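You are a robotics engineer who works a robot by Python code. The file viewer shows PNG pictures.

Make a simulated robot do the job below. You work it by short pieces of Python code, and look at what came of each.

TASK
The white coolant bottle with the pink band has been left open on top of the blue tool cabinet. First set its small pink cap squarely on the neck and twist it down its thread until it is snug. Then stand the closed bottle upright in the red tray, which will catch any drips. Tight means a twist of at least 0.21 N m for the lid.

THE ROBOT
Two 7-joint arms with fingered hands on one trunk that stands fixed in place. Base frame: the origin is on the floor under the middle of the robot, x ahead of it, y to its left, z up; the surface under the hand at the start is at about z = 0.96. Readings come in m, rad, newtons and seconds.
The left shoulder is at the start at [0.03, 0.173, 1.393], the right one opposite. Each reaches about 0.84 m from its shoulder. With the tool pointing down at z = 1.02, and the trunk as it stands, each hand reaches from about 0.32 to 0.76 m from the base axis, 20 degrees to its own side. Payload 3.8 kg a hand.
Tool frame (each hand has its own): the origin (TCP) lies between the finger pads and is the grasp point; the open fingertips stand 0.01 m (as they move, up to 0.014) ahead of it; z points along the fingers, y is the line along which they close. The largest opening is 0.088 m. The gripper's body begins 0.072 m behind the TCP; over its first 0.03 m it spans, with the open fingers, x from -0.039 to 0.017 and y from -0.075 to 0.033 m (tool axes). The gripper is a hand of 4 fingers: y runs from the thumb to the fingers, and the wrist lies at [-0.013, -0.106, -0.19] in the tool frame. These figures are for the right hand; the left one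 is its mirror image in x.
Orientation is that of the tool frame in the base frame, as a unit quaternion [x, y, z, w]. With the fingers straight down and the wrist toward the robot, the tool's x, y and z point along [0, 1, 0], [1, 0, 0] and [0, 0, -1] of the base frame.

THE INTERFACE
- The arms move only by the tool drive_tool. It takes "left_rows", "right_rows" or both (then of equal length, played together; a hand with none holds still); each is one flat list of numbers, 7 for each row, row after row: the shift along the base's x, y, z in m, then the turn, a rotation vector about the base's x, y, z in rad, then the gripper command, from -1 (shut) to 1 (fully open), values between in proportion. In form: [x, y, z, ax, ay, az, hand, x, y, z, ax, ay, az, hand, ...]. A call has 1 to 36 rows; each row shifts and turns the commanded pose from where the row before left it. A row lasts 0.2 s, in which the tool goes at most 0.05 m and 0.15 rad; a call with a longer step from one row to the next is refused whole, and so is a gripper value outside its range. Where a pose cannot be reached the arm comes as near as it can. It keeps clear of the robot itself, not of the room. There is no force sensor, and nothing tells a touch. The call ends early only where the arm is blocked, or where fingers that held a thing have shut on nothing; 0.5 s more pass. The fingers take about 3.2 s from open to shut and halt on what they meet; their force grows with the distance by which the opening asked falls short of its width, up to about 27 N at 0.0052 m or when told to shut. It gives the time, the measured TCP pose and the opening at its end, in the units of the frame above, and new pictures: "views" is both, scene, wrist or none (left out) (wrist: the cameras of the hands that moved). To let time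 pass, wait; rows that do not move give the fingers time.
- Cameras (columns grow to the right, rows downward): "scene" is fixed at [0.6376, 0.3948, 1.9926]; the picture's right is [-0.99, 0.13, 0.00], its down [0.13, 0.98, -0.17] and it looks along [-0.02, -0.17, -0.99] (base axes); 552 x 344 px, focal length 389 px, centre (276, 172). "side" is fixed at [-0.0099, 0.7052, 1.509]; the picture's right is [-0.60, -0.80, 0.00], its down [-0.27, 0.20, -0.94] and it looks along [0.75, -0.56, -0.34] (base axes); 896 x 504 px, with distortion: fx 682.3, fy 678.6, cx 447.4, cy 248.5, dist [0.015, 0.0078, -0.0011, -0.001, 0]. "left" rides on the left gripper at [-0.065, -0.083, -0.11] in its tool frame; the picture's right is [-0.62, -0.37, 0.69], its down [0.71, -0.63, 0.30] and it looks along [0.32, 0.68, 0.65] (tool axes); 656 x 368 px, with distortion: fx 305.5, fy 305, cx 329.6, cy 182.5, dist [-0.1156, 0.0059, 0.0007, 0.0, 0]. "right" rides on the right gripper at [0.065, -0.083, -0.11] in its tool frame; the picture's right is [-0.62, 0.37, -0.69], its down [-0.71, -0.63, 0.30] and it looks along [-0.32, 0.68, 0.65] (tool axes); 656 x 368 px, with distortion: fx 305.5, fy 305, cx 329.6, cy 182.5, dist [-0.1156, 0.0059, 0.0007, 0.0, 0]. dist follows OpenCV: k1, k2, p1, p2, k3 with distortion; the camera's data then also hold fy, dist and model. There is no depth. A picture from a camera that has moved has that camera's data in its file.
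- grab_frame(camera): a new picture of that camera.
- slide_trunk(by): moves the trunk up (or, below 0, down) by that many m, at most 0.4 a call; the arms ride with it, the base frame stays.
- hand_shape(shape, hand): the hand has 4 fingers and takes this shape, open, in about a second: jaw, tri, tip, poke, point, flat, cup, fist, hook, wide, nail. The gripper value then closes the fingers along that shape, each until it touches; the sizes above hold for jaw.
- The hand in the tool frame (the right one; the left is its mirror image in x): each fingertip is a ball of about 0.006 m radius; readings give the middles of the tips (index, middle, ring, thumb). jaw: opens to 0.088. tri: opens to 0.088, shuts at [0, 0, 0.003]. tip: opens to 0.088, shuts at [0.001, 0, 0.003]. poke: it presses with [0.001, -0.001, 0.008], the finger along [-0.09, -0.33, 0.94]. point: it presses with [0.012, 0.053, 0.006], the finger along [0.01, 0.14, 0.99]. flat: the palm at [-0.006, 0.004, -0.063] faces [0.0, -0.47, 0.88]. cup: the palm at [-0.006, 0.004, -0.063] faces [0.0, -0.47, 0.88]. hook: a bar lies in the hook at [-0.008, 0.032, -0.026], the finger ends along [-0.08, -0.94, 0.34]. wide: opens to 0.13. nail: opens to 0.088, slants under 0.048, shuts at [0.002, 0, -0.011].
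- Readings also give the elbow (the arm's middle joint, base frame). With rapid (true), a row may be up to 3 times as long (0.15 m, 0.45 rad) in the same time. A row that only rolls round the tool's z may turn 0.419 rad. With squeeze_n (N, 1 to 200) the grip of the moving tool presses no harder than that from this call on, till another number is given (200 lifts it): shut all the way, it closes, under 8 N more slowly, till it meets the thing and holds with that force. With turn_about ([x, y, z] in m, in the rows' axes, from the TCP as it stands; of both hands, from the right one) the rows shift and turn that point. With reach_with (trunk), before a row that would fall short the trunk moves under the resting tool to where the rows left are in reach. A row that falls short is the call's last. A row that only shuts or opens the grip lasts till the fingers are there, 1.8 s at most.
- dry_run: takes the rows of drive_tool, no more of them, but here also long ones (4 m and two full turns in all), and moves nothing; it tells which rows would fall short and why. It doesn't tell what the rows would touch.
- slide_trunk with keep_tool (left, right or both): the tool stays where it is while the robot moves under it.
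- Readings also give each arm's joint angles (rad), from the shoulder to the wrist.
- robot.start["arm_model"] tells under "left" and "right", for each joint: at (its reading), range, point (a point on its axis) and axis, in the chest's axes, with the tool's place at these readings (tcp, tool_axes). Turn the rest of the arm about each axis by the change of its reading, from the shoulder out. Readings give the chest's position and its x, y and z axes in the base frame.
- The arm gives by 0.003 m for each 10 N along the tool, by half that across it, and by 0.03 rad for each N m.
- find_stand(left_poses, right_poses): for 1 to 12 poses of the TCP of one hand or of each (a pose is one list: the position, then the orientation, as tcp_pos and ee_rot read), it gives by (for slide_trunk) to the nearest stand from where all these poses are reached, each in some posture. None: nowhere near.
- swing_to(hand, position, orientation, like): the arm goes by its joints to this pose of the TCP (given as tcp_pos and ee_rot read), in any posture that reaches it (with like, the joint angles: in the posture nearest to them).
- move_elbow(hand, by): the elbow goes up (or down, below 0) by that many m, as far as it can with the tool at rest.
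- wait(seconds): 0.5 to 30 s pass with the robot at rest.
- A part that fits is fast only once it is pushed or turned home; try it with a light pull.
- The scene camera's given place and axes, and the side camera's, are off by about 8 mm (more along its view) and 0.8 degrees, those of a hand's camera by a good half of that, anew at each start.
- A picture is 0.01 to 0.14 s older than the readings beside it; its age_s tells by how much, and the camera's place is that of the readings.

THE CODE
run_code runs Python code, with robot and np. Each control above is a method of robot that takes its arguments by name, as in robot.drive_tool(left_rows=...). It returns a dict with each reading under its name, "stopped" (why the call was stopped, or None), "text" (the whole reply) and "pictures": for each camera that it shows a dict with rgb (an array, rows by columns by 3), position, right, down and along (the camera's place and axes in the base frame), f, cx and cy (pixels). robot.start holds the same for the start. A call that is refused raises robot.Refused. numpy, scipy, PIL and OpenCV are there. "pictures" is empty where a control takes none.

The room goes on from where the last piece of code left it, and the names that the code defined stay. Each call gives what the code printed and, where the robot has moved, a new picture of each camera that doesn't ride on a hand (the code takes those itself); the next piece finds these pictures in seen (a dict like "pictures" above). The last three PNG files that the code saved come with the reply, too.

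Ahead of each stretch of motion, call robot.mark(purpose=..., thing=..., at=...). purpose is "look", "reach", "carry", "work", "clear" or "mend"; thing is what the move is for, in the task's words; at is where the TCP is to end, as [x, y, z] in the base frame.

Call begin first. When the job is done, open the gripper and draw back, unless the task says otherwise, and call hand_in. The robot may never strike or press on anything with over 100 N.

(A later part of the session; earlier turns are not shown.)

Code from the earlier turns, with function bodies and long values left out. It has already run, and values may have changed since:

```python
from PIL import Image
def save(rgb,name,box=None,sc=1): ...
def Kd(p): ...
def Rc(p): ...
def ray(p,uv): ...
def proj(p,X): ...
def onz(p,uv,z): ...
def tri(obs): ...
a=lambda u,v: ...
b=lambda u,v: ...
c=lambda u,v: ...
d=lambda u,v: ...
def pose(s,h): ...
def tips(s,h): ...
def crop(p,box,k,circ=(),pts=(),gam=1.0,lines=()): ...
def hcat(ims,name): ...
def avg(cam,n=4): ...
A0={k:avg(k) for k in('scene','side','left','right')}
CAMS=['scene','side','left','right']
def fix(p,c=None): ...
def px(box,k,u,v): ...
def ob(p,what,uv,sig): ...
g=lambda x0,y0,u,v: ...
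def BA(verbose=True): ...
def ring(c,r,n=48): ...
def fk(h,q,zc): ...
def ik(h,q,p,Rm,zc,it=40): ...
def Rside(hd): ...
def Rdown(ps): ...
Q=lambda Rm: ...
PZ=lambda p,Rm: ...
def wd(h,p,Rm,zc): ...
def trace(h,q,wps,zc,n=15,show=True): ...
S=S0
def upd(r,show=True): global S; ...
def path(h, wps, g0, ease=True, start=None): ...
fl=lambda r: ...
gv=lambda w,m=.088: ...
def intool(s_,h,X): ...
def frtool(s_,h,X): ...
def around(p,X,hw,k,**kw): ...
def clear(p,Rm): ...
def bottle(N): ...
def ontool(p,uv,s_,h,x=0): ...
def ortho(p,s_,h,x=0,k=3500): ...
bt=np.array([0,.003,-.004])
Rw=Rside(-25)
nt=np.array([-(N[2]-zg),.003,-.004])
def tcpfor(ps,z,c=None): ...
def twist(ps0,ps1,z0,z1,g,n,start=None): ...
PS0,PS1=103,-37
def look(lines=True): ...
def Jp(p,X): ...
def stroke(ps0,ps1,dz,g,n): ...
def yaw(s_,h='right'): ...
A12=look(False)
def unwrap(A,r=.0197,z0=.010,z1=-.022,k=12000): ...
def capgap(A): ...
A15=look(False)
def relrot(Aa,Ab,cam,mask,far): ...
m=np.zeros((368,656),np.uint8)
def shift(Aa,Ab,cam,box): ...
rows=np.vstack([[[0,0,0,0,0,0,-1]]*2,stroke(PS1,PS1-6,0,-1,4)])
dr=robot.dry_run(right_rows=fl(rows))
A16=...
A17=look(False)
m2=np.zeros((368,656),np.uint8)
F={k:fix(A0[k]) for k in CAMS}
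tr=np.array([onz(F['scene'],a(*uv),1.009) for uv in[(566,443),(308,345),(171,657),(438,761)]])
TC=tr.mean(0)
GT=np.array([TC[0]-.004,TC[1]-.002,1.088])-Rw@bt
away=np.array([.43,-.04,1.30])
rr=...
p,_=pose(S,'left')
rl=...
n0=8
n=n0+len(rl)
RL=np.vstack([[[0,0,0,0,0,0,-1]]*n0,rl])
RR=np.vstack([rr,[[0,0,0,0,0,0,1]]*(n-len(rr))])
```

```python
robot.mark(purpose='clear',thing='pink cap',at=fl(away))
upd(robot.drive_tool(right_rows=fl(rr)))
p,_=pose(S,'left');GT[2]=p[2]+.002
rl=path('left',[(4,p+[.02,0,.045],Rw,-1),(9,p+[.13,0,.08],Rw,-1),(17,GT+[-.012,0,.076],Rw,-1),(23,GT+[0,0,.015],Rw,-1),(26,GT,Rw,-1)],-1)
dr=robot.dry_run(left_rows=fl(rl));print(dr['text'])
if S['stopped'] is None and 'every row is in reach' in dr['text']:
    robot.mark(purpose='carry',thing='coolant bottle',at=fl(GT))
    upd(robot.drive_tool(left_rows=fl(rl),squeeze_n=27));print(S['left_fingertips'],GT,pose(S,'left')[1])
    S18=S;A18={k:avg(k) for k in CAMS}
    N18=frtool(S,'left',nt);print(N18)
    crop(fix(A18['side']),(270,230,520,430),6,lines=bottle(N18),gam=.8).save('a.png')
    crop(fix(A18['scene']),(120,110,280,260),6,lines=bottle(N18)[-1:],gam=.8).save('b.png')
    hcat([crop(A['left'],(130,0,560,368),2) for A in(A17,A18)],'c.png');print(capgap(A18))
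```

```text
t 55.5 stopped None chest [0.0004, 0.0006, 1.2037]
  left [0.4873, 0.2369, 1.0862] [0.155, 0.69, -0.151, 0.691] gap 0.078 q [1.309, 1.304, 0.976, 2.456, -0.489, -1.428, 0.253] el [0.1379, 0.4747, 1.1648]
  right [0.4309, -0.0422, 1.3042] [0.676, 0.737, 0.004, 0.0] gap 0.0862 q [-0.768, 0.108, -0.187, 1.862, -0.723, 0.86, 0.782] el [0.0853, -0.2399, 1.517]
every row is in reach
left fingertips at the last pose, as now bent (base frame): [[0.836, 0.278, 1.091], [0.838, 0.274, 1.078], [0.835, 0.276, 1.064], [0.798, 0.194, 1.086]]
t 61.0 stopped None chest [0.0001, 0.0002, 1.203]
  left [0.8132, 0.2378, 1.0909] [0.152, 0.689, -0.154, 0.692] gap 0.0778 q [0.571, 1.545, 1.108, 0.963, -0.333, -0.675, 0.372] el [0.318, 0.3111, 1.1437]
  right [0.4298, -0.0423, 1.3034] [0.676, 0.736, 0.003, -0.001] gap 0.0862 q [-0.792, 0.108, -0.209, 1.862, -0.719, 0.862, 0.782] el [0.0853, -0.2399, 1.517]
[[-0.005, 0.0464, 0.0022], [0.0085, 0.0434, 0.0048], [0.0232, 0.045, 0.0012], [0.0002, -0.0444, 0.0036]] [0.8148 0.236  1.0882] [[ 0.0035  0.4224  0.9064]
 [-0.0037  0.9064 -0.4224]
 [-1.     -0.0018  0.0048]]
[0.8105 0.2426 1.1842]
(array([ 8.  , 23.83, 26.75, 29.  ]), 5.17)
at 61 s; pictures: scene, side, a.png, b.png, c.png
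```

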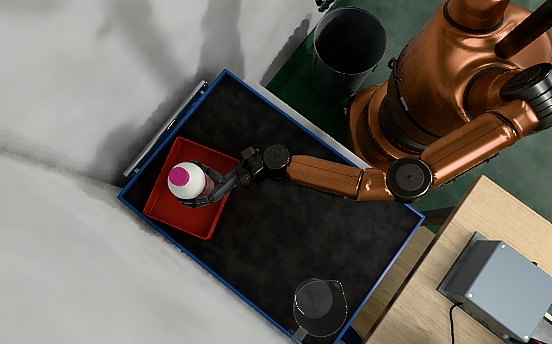

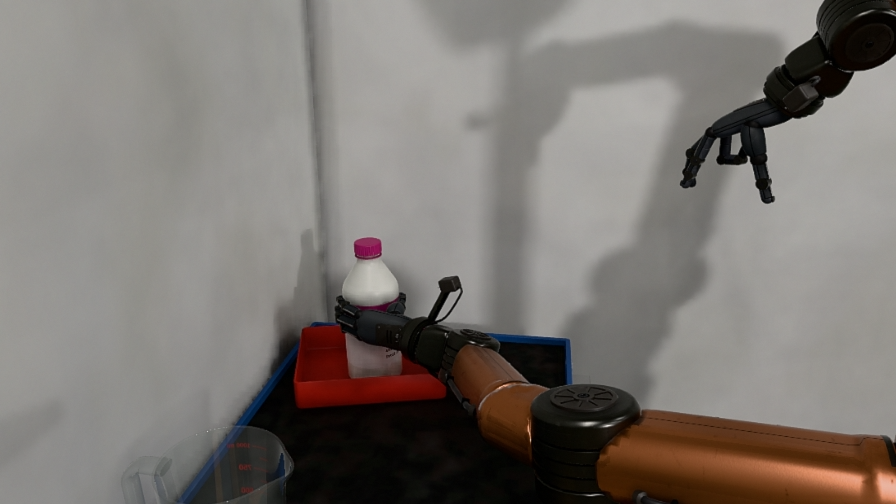

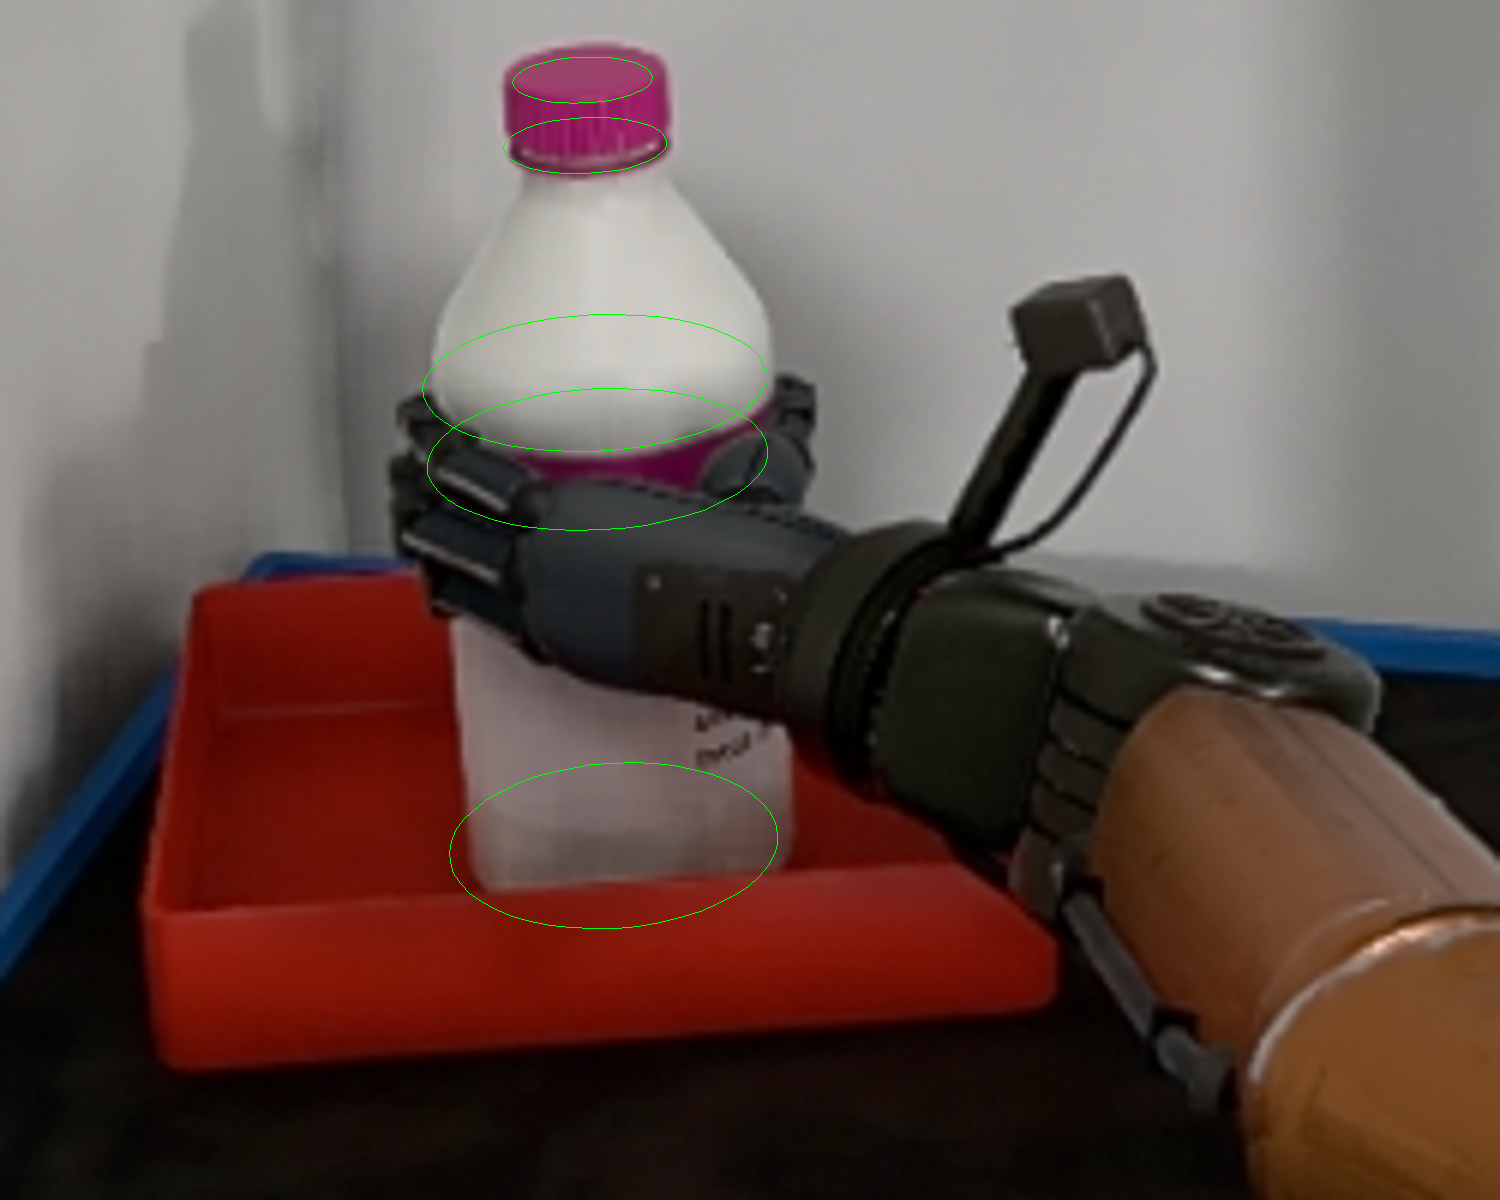

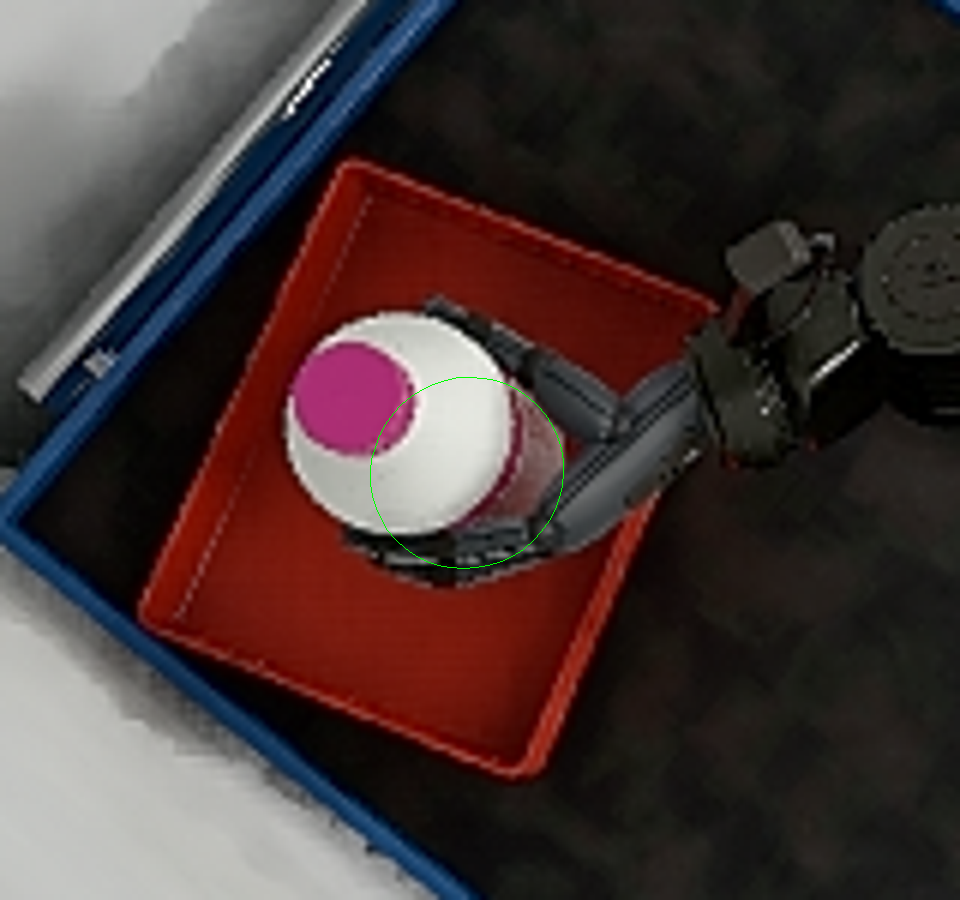

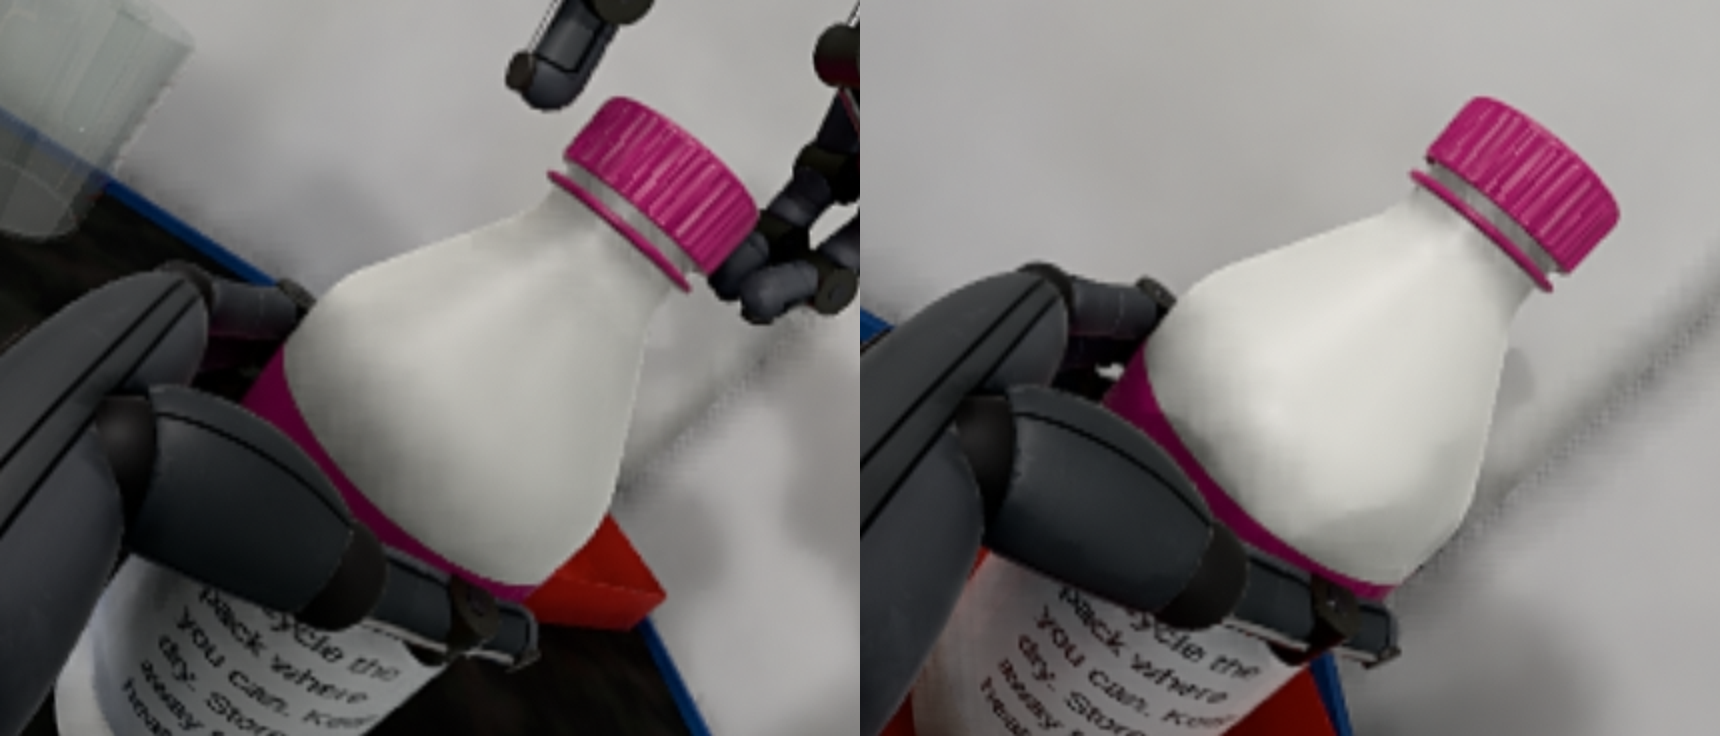

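```python
p,_=pose(S,'left');end=p-.20*Rw[:,2]+[-.04,-.02,.09]
robot.mark(purpose='clear',thing='coolant bottle',at=fl(end))
rows=np.vstack([[[0,0,0,0,0,0,gv(.12,.13)]],path('left',[(5,p-.06*Rw[:,2]+[0,0,.01],Rw,1),(12,end,Rw,1)],gv(.12,.13))])
dr=robot.dry_run(left_rows=fl(rows));print(dr['text'])
if 'every row is in reach' in dr['text']:
    upd(robot.drive_tool(left_rows=fl(rows)))
    A19={k:avg(k) for k in CAMS}
    crop(A19['side'],(270,220,520,430),5,gam=.9).save('a.png')
    hcat([crop(A['scene'],(110,110,370,344),3,gam=.8) for A in(A0,A19)],'b.png')
    crop(A19['left'],(0,0,656,368),2).save('c.png')
```

```text
every row is in reach
left fingertips at the last pose, as now bent (base frame): [[0.615, 0.342, 1.182], [0.617, 0.338, 1.168], [0.613, 0.341, 1.154], [0.578, 0.259, 1.177]]
t 65.4 stopped None chest [0.0006, 0.0003, 1.2031]
  left [0.5931, 0.3028, 1.1771] [0.151, 0.691, -0.152, 0.69] gap 0.1287 q [1.26, 1.115, 1.264, 2.119, -0.14, -1.045, 0.271] el [0.1515, 0.473, 1.2375]
  right [0.4303, -0.0421, 1.3033] [0.676, 0.736, 0.003, -0.001] gap 0.0862 q [-0.792, 0.108, -0.209, 1.862, -0.719, 0.862, 0.782] el [0.0853, -0.2399, 1.517]
at 65 s; pictures: scene, side, a.png, b.png, c.png
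```

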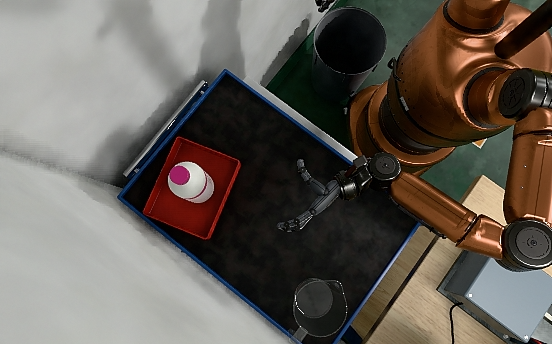

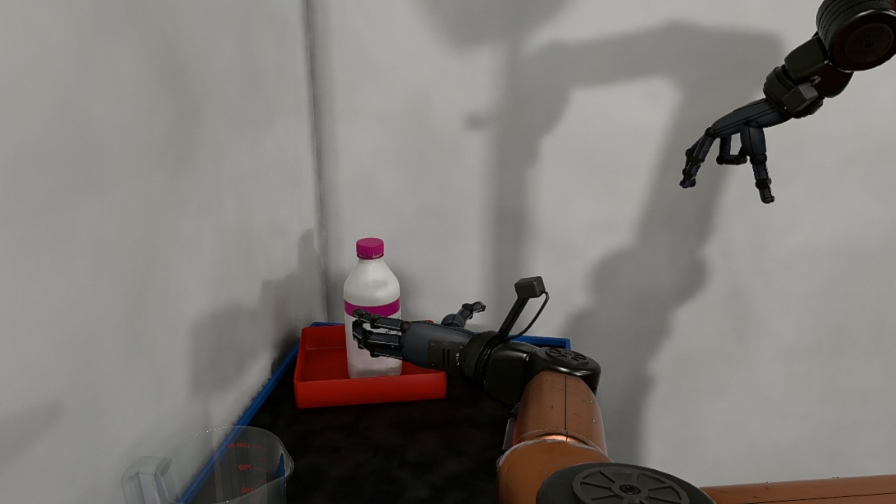

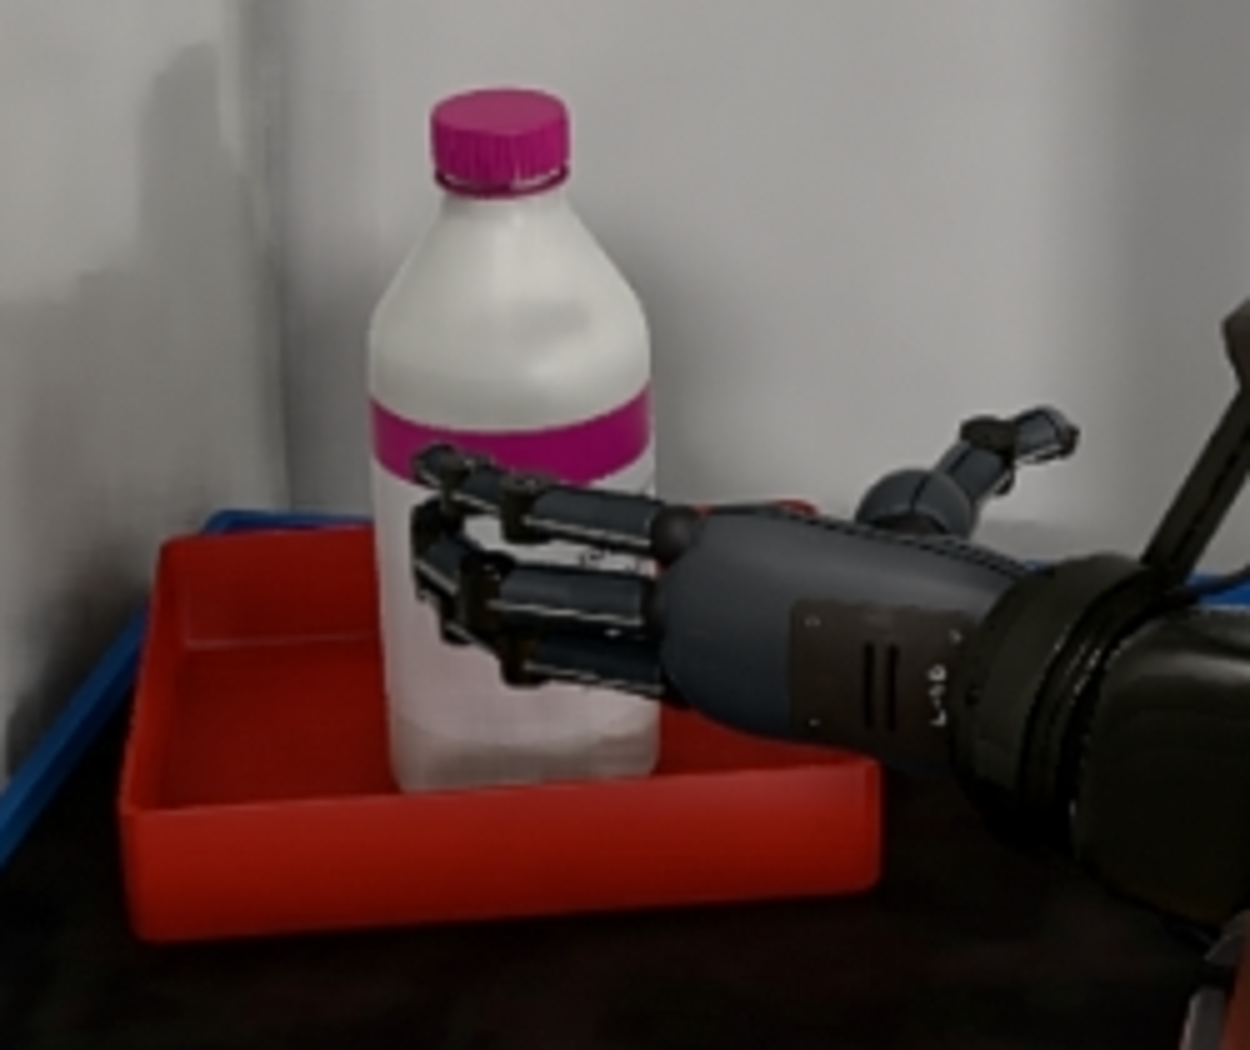

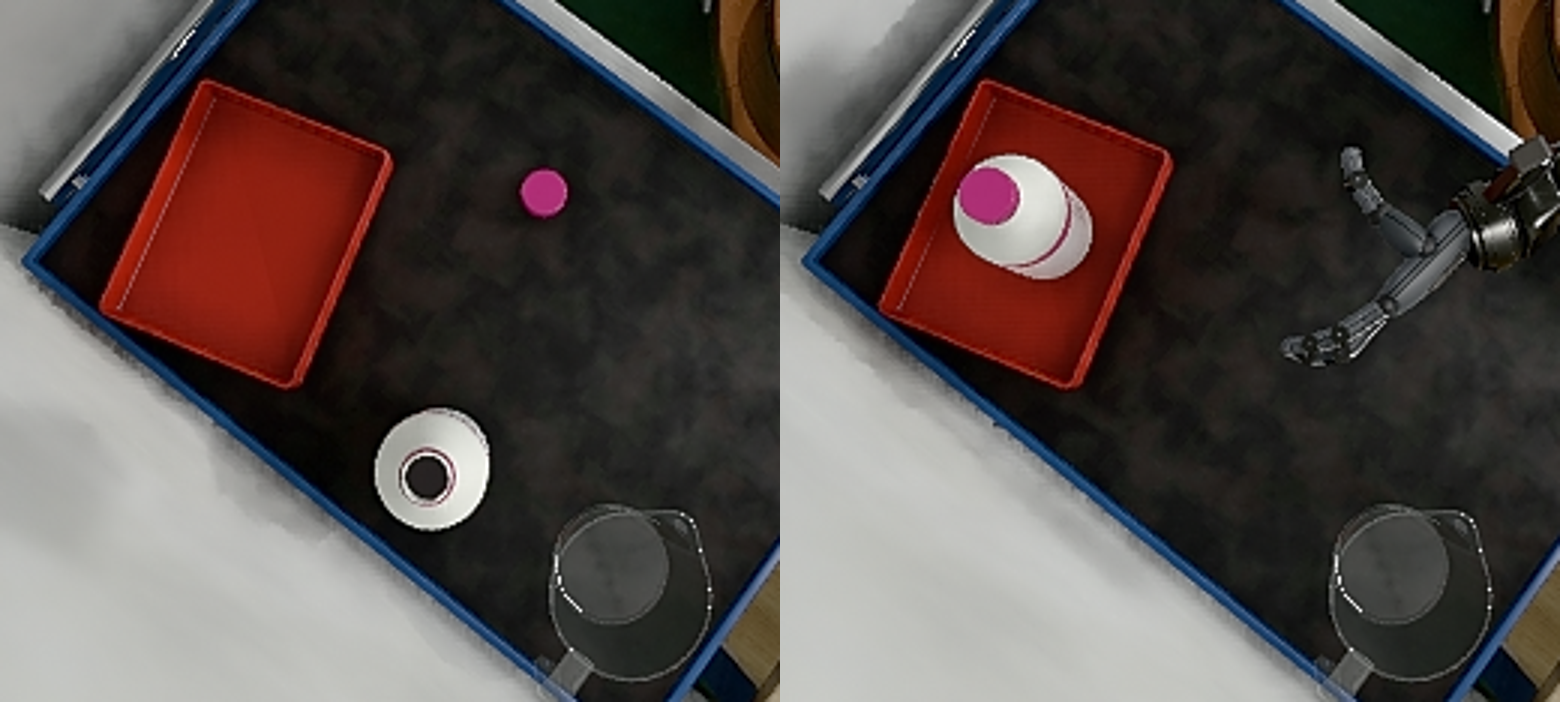

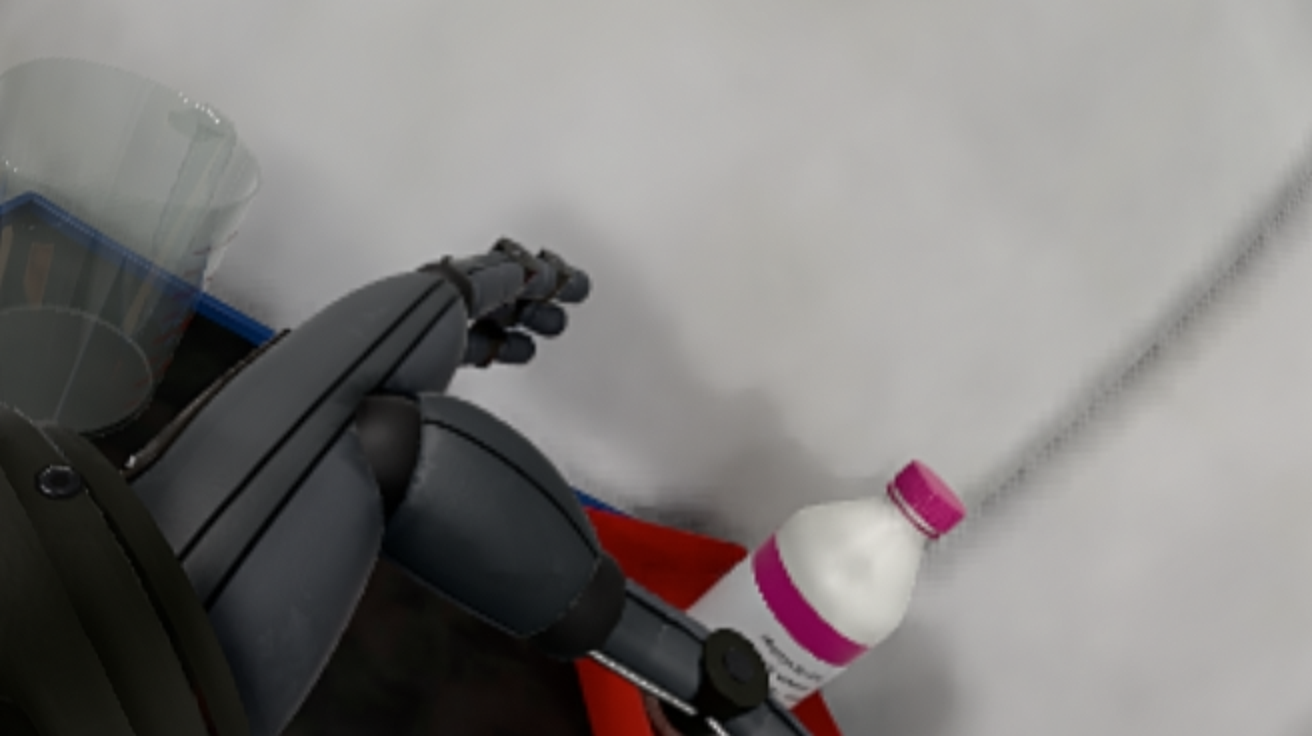

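Request:
hand_in()

```text
Handed in.
```

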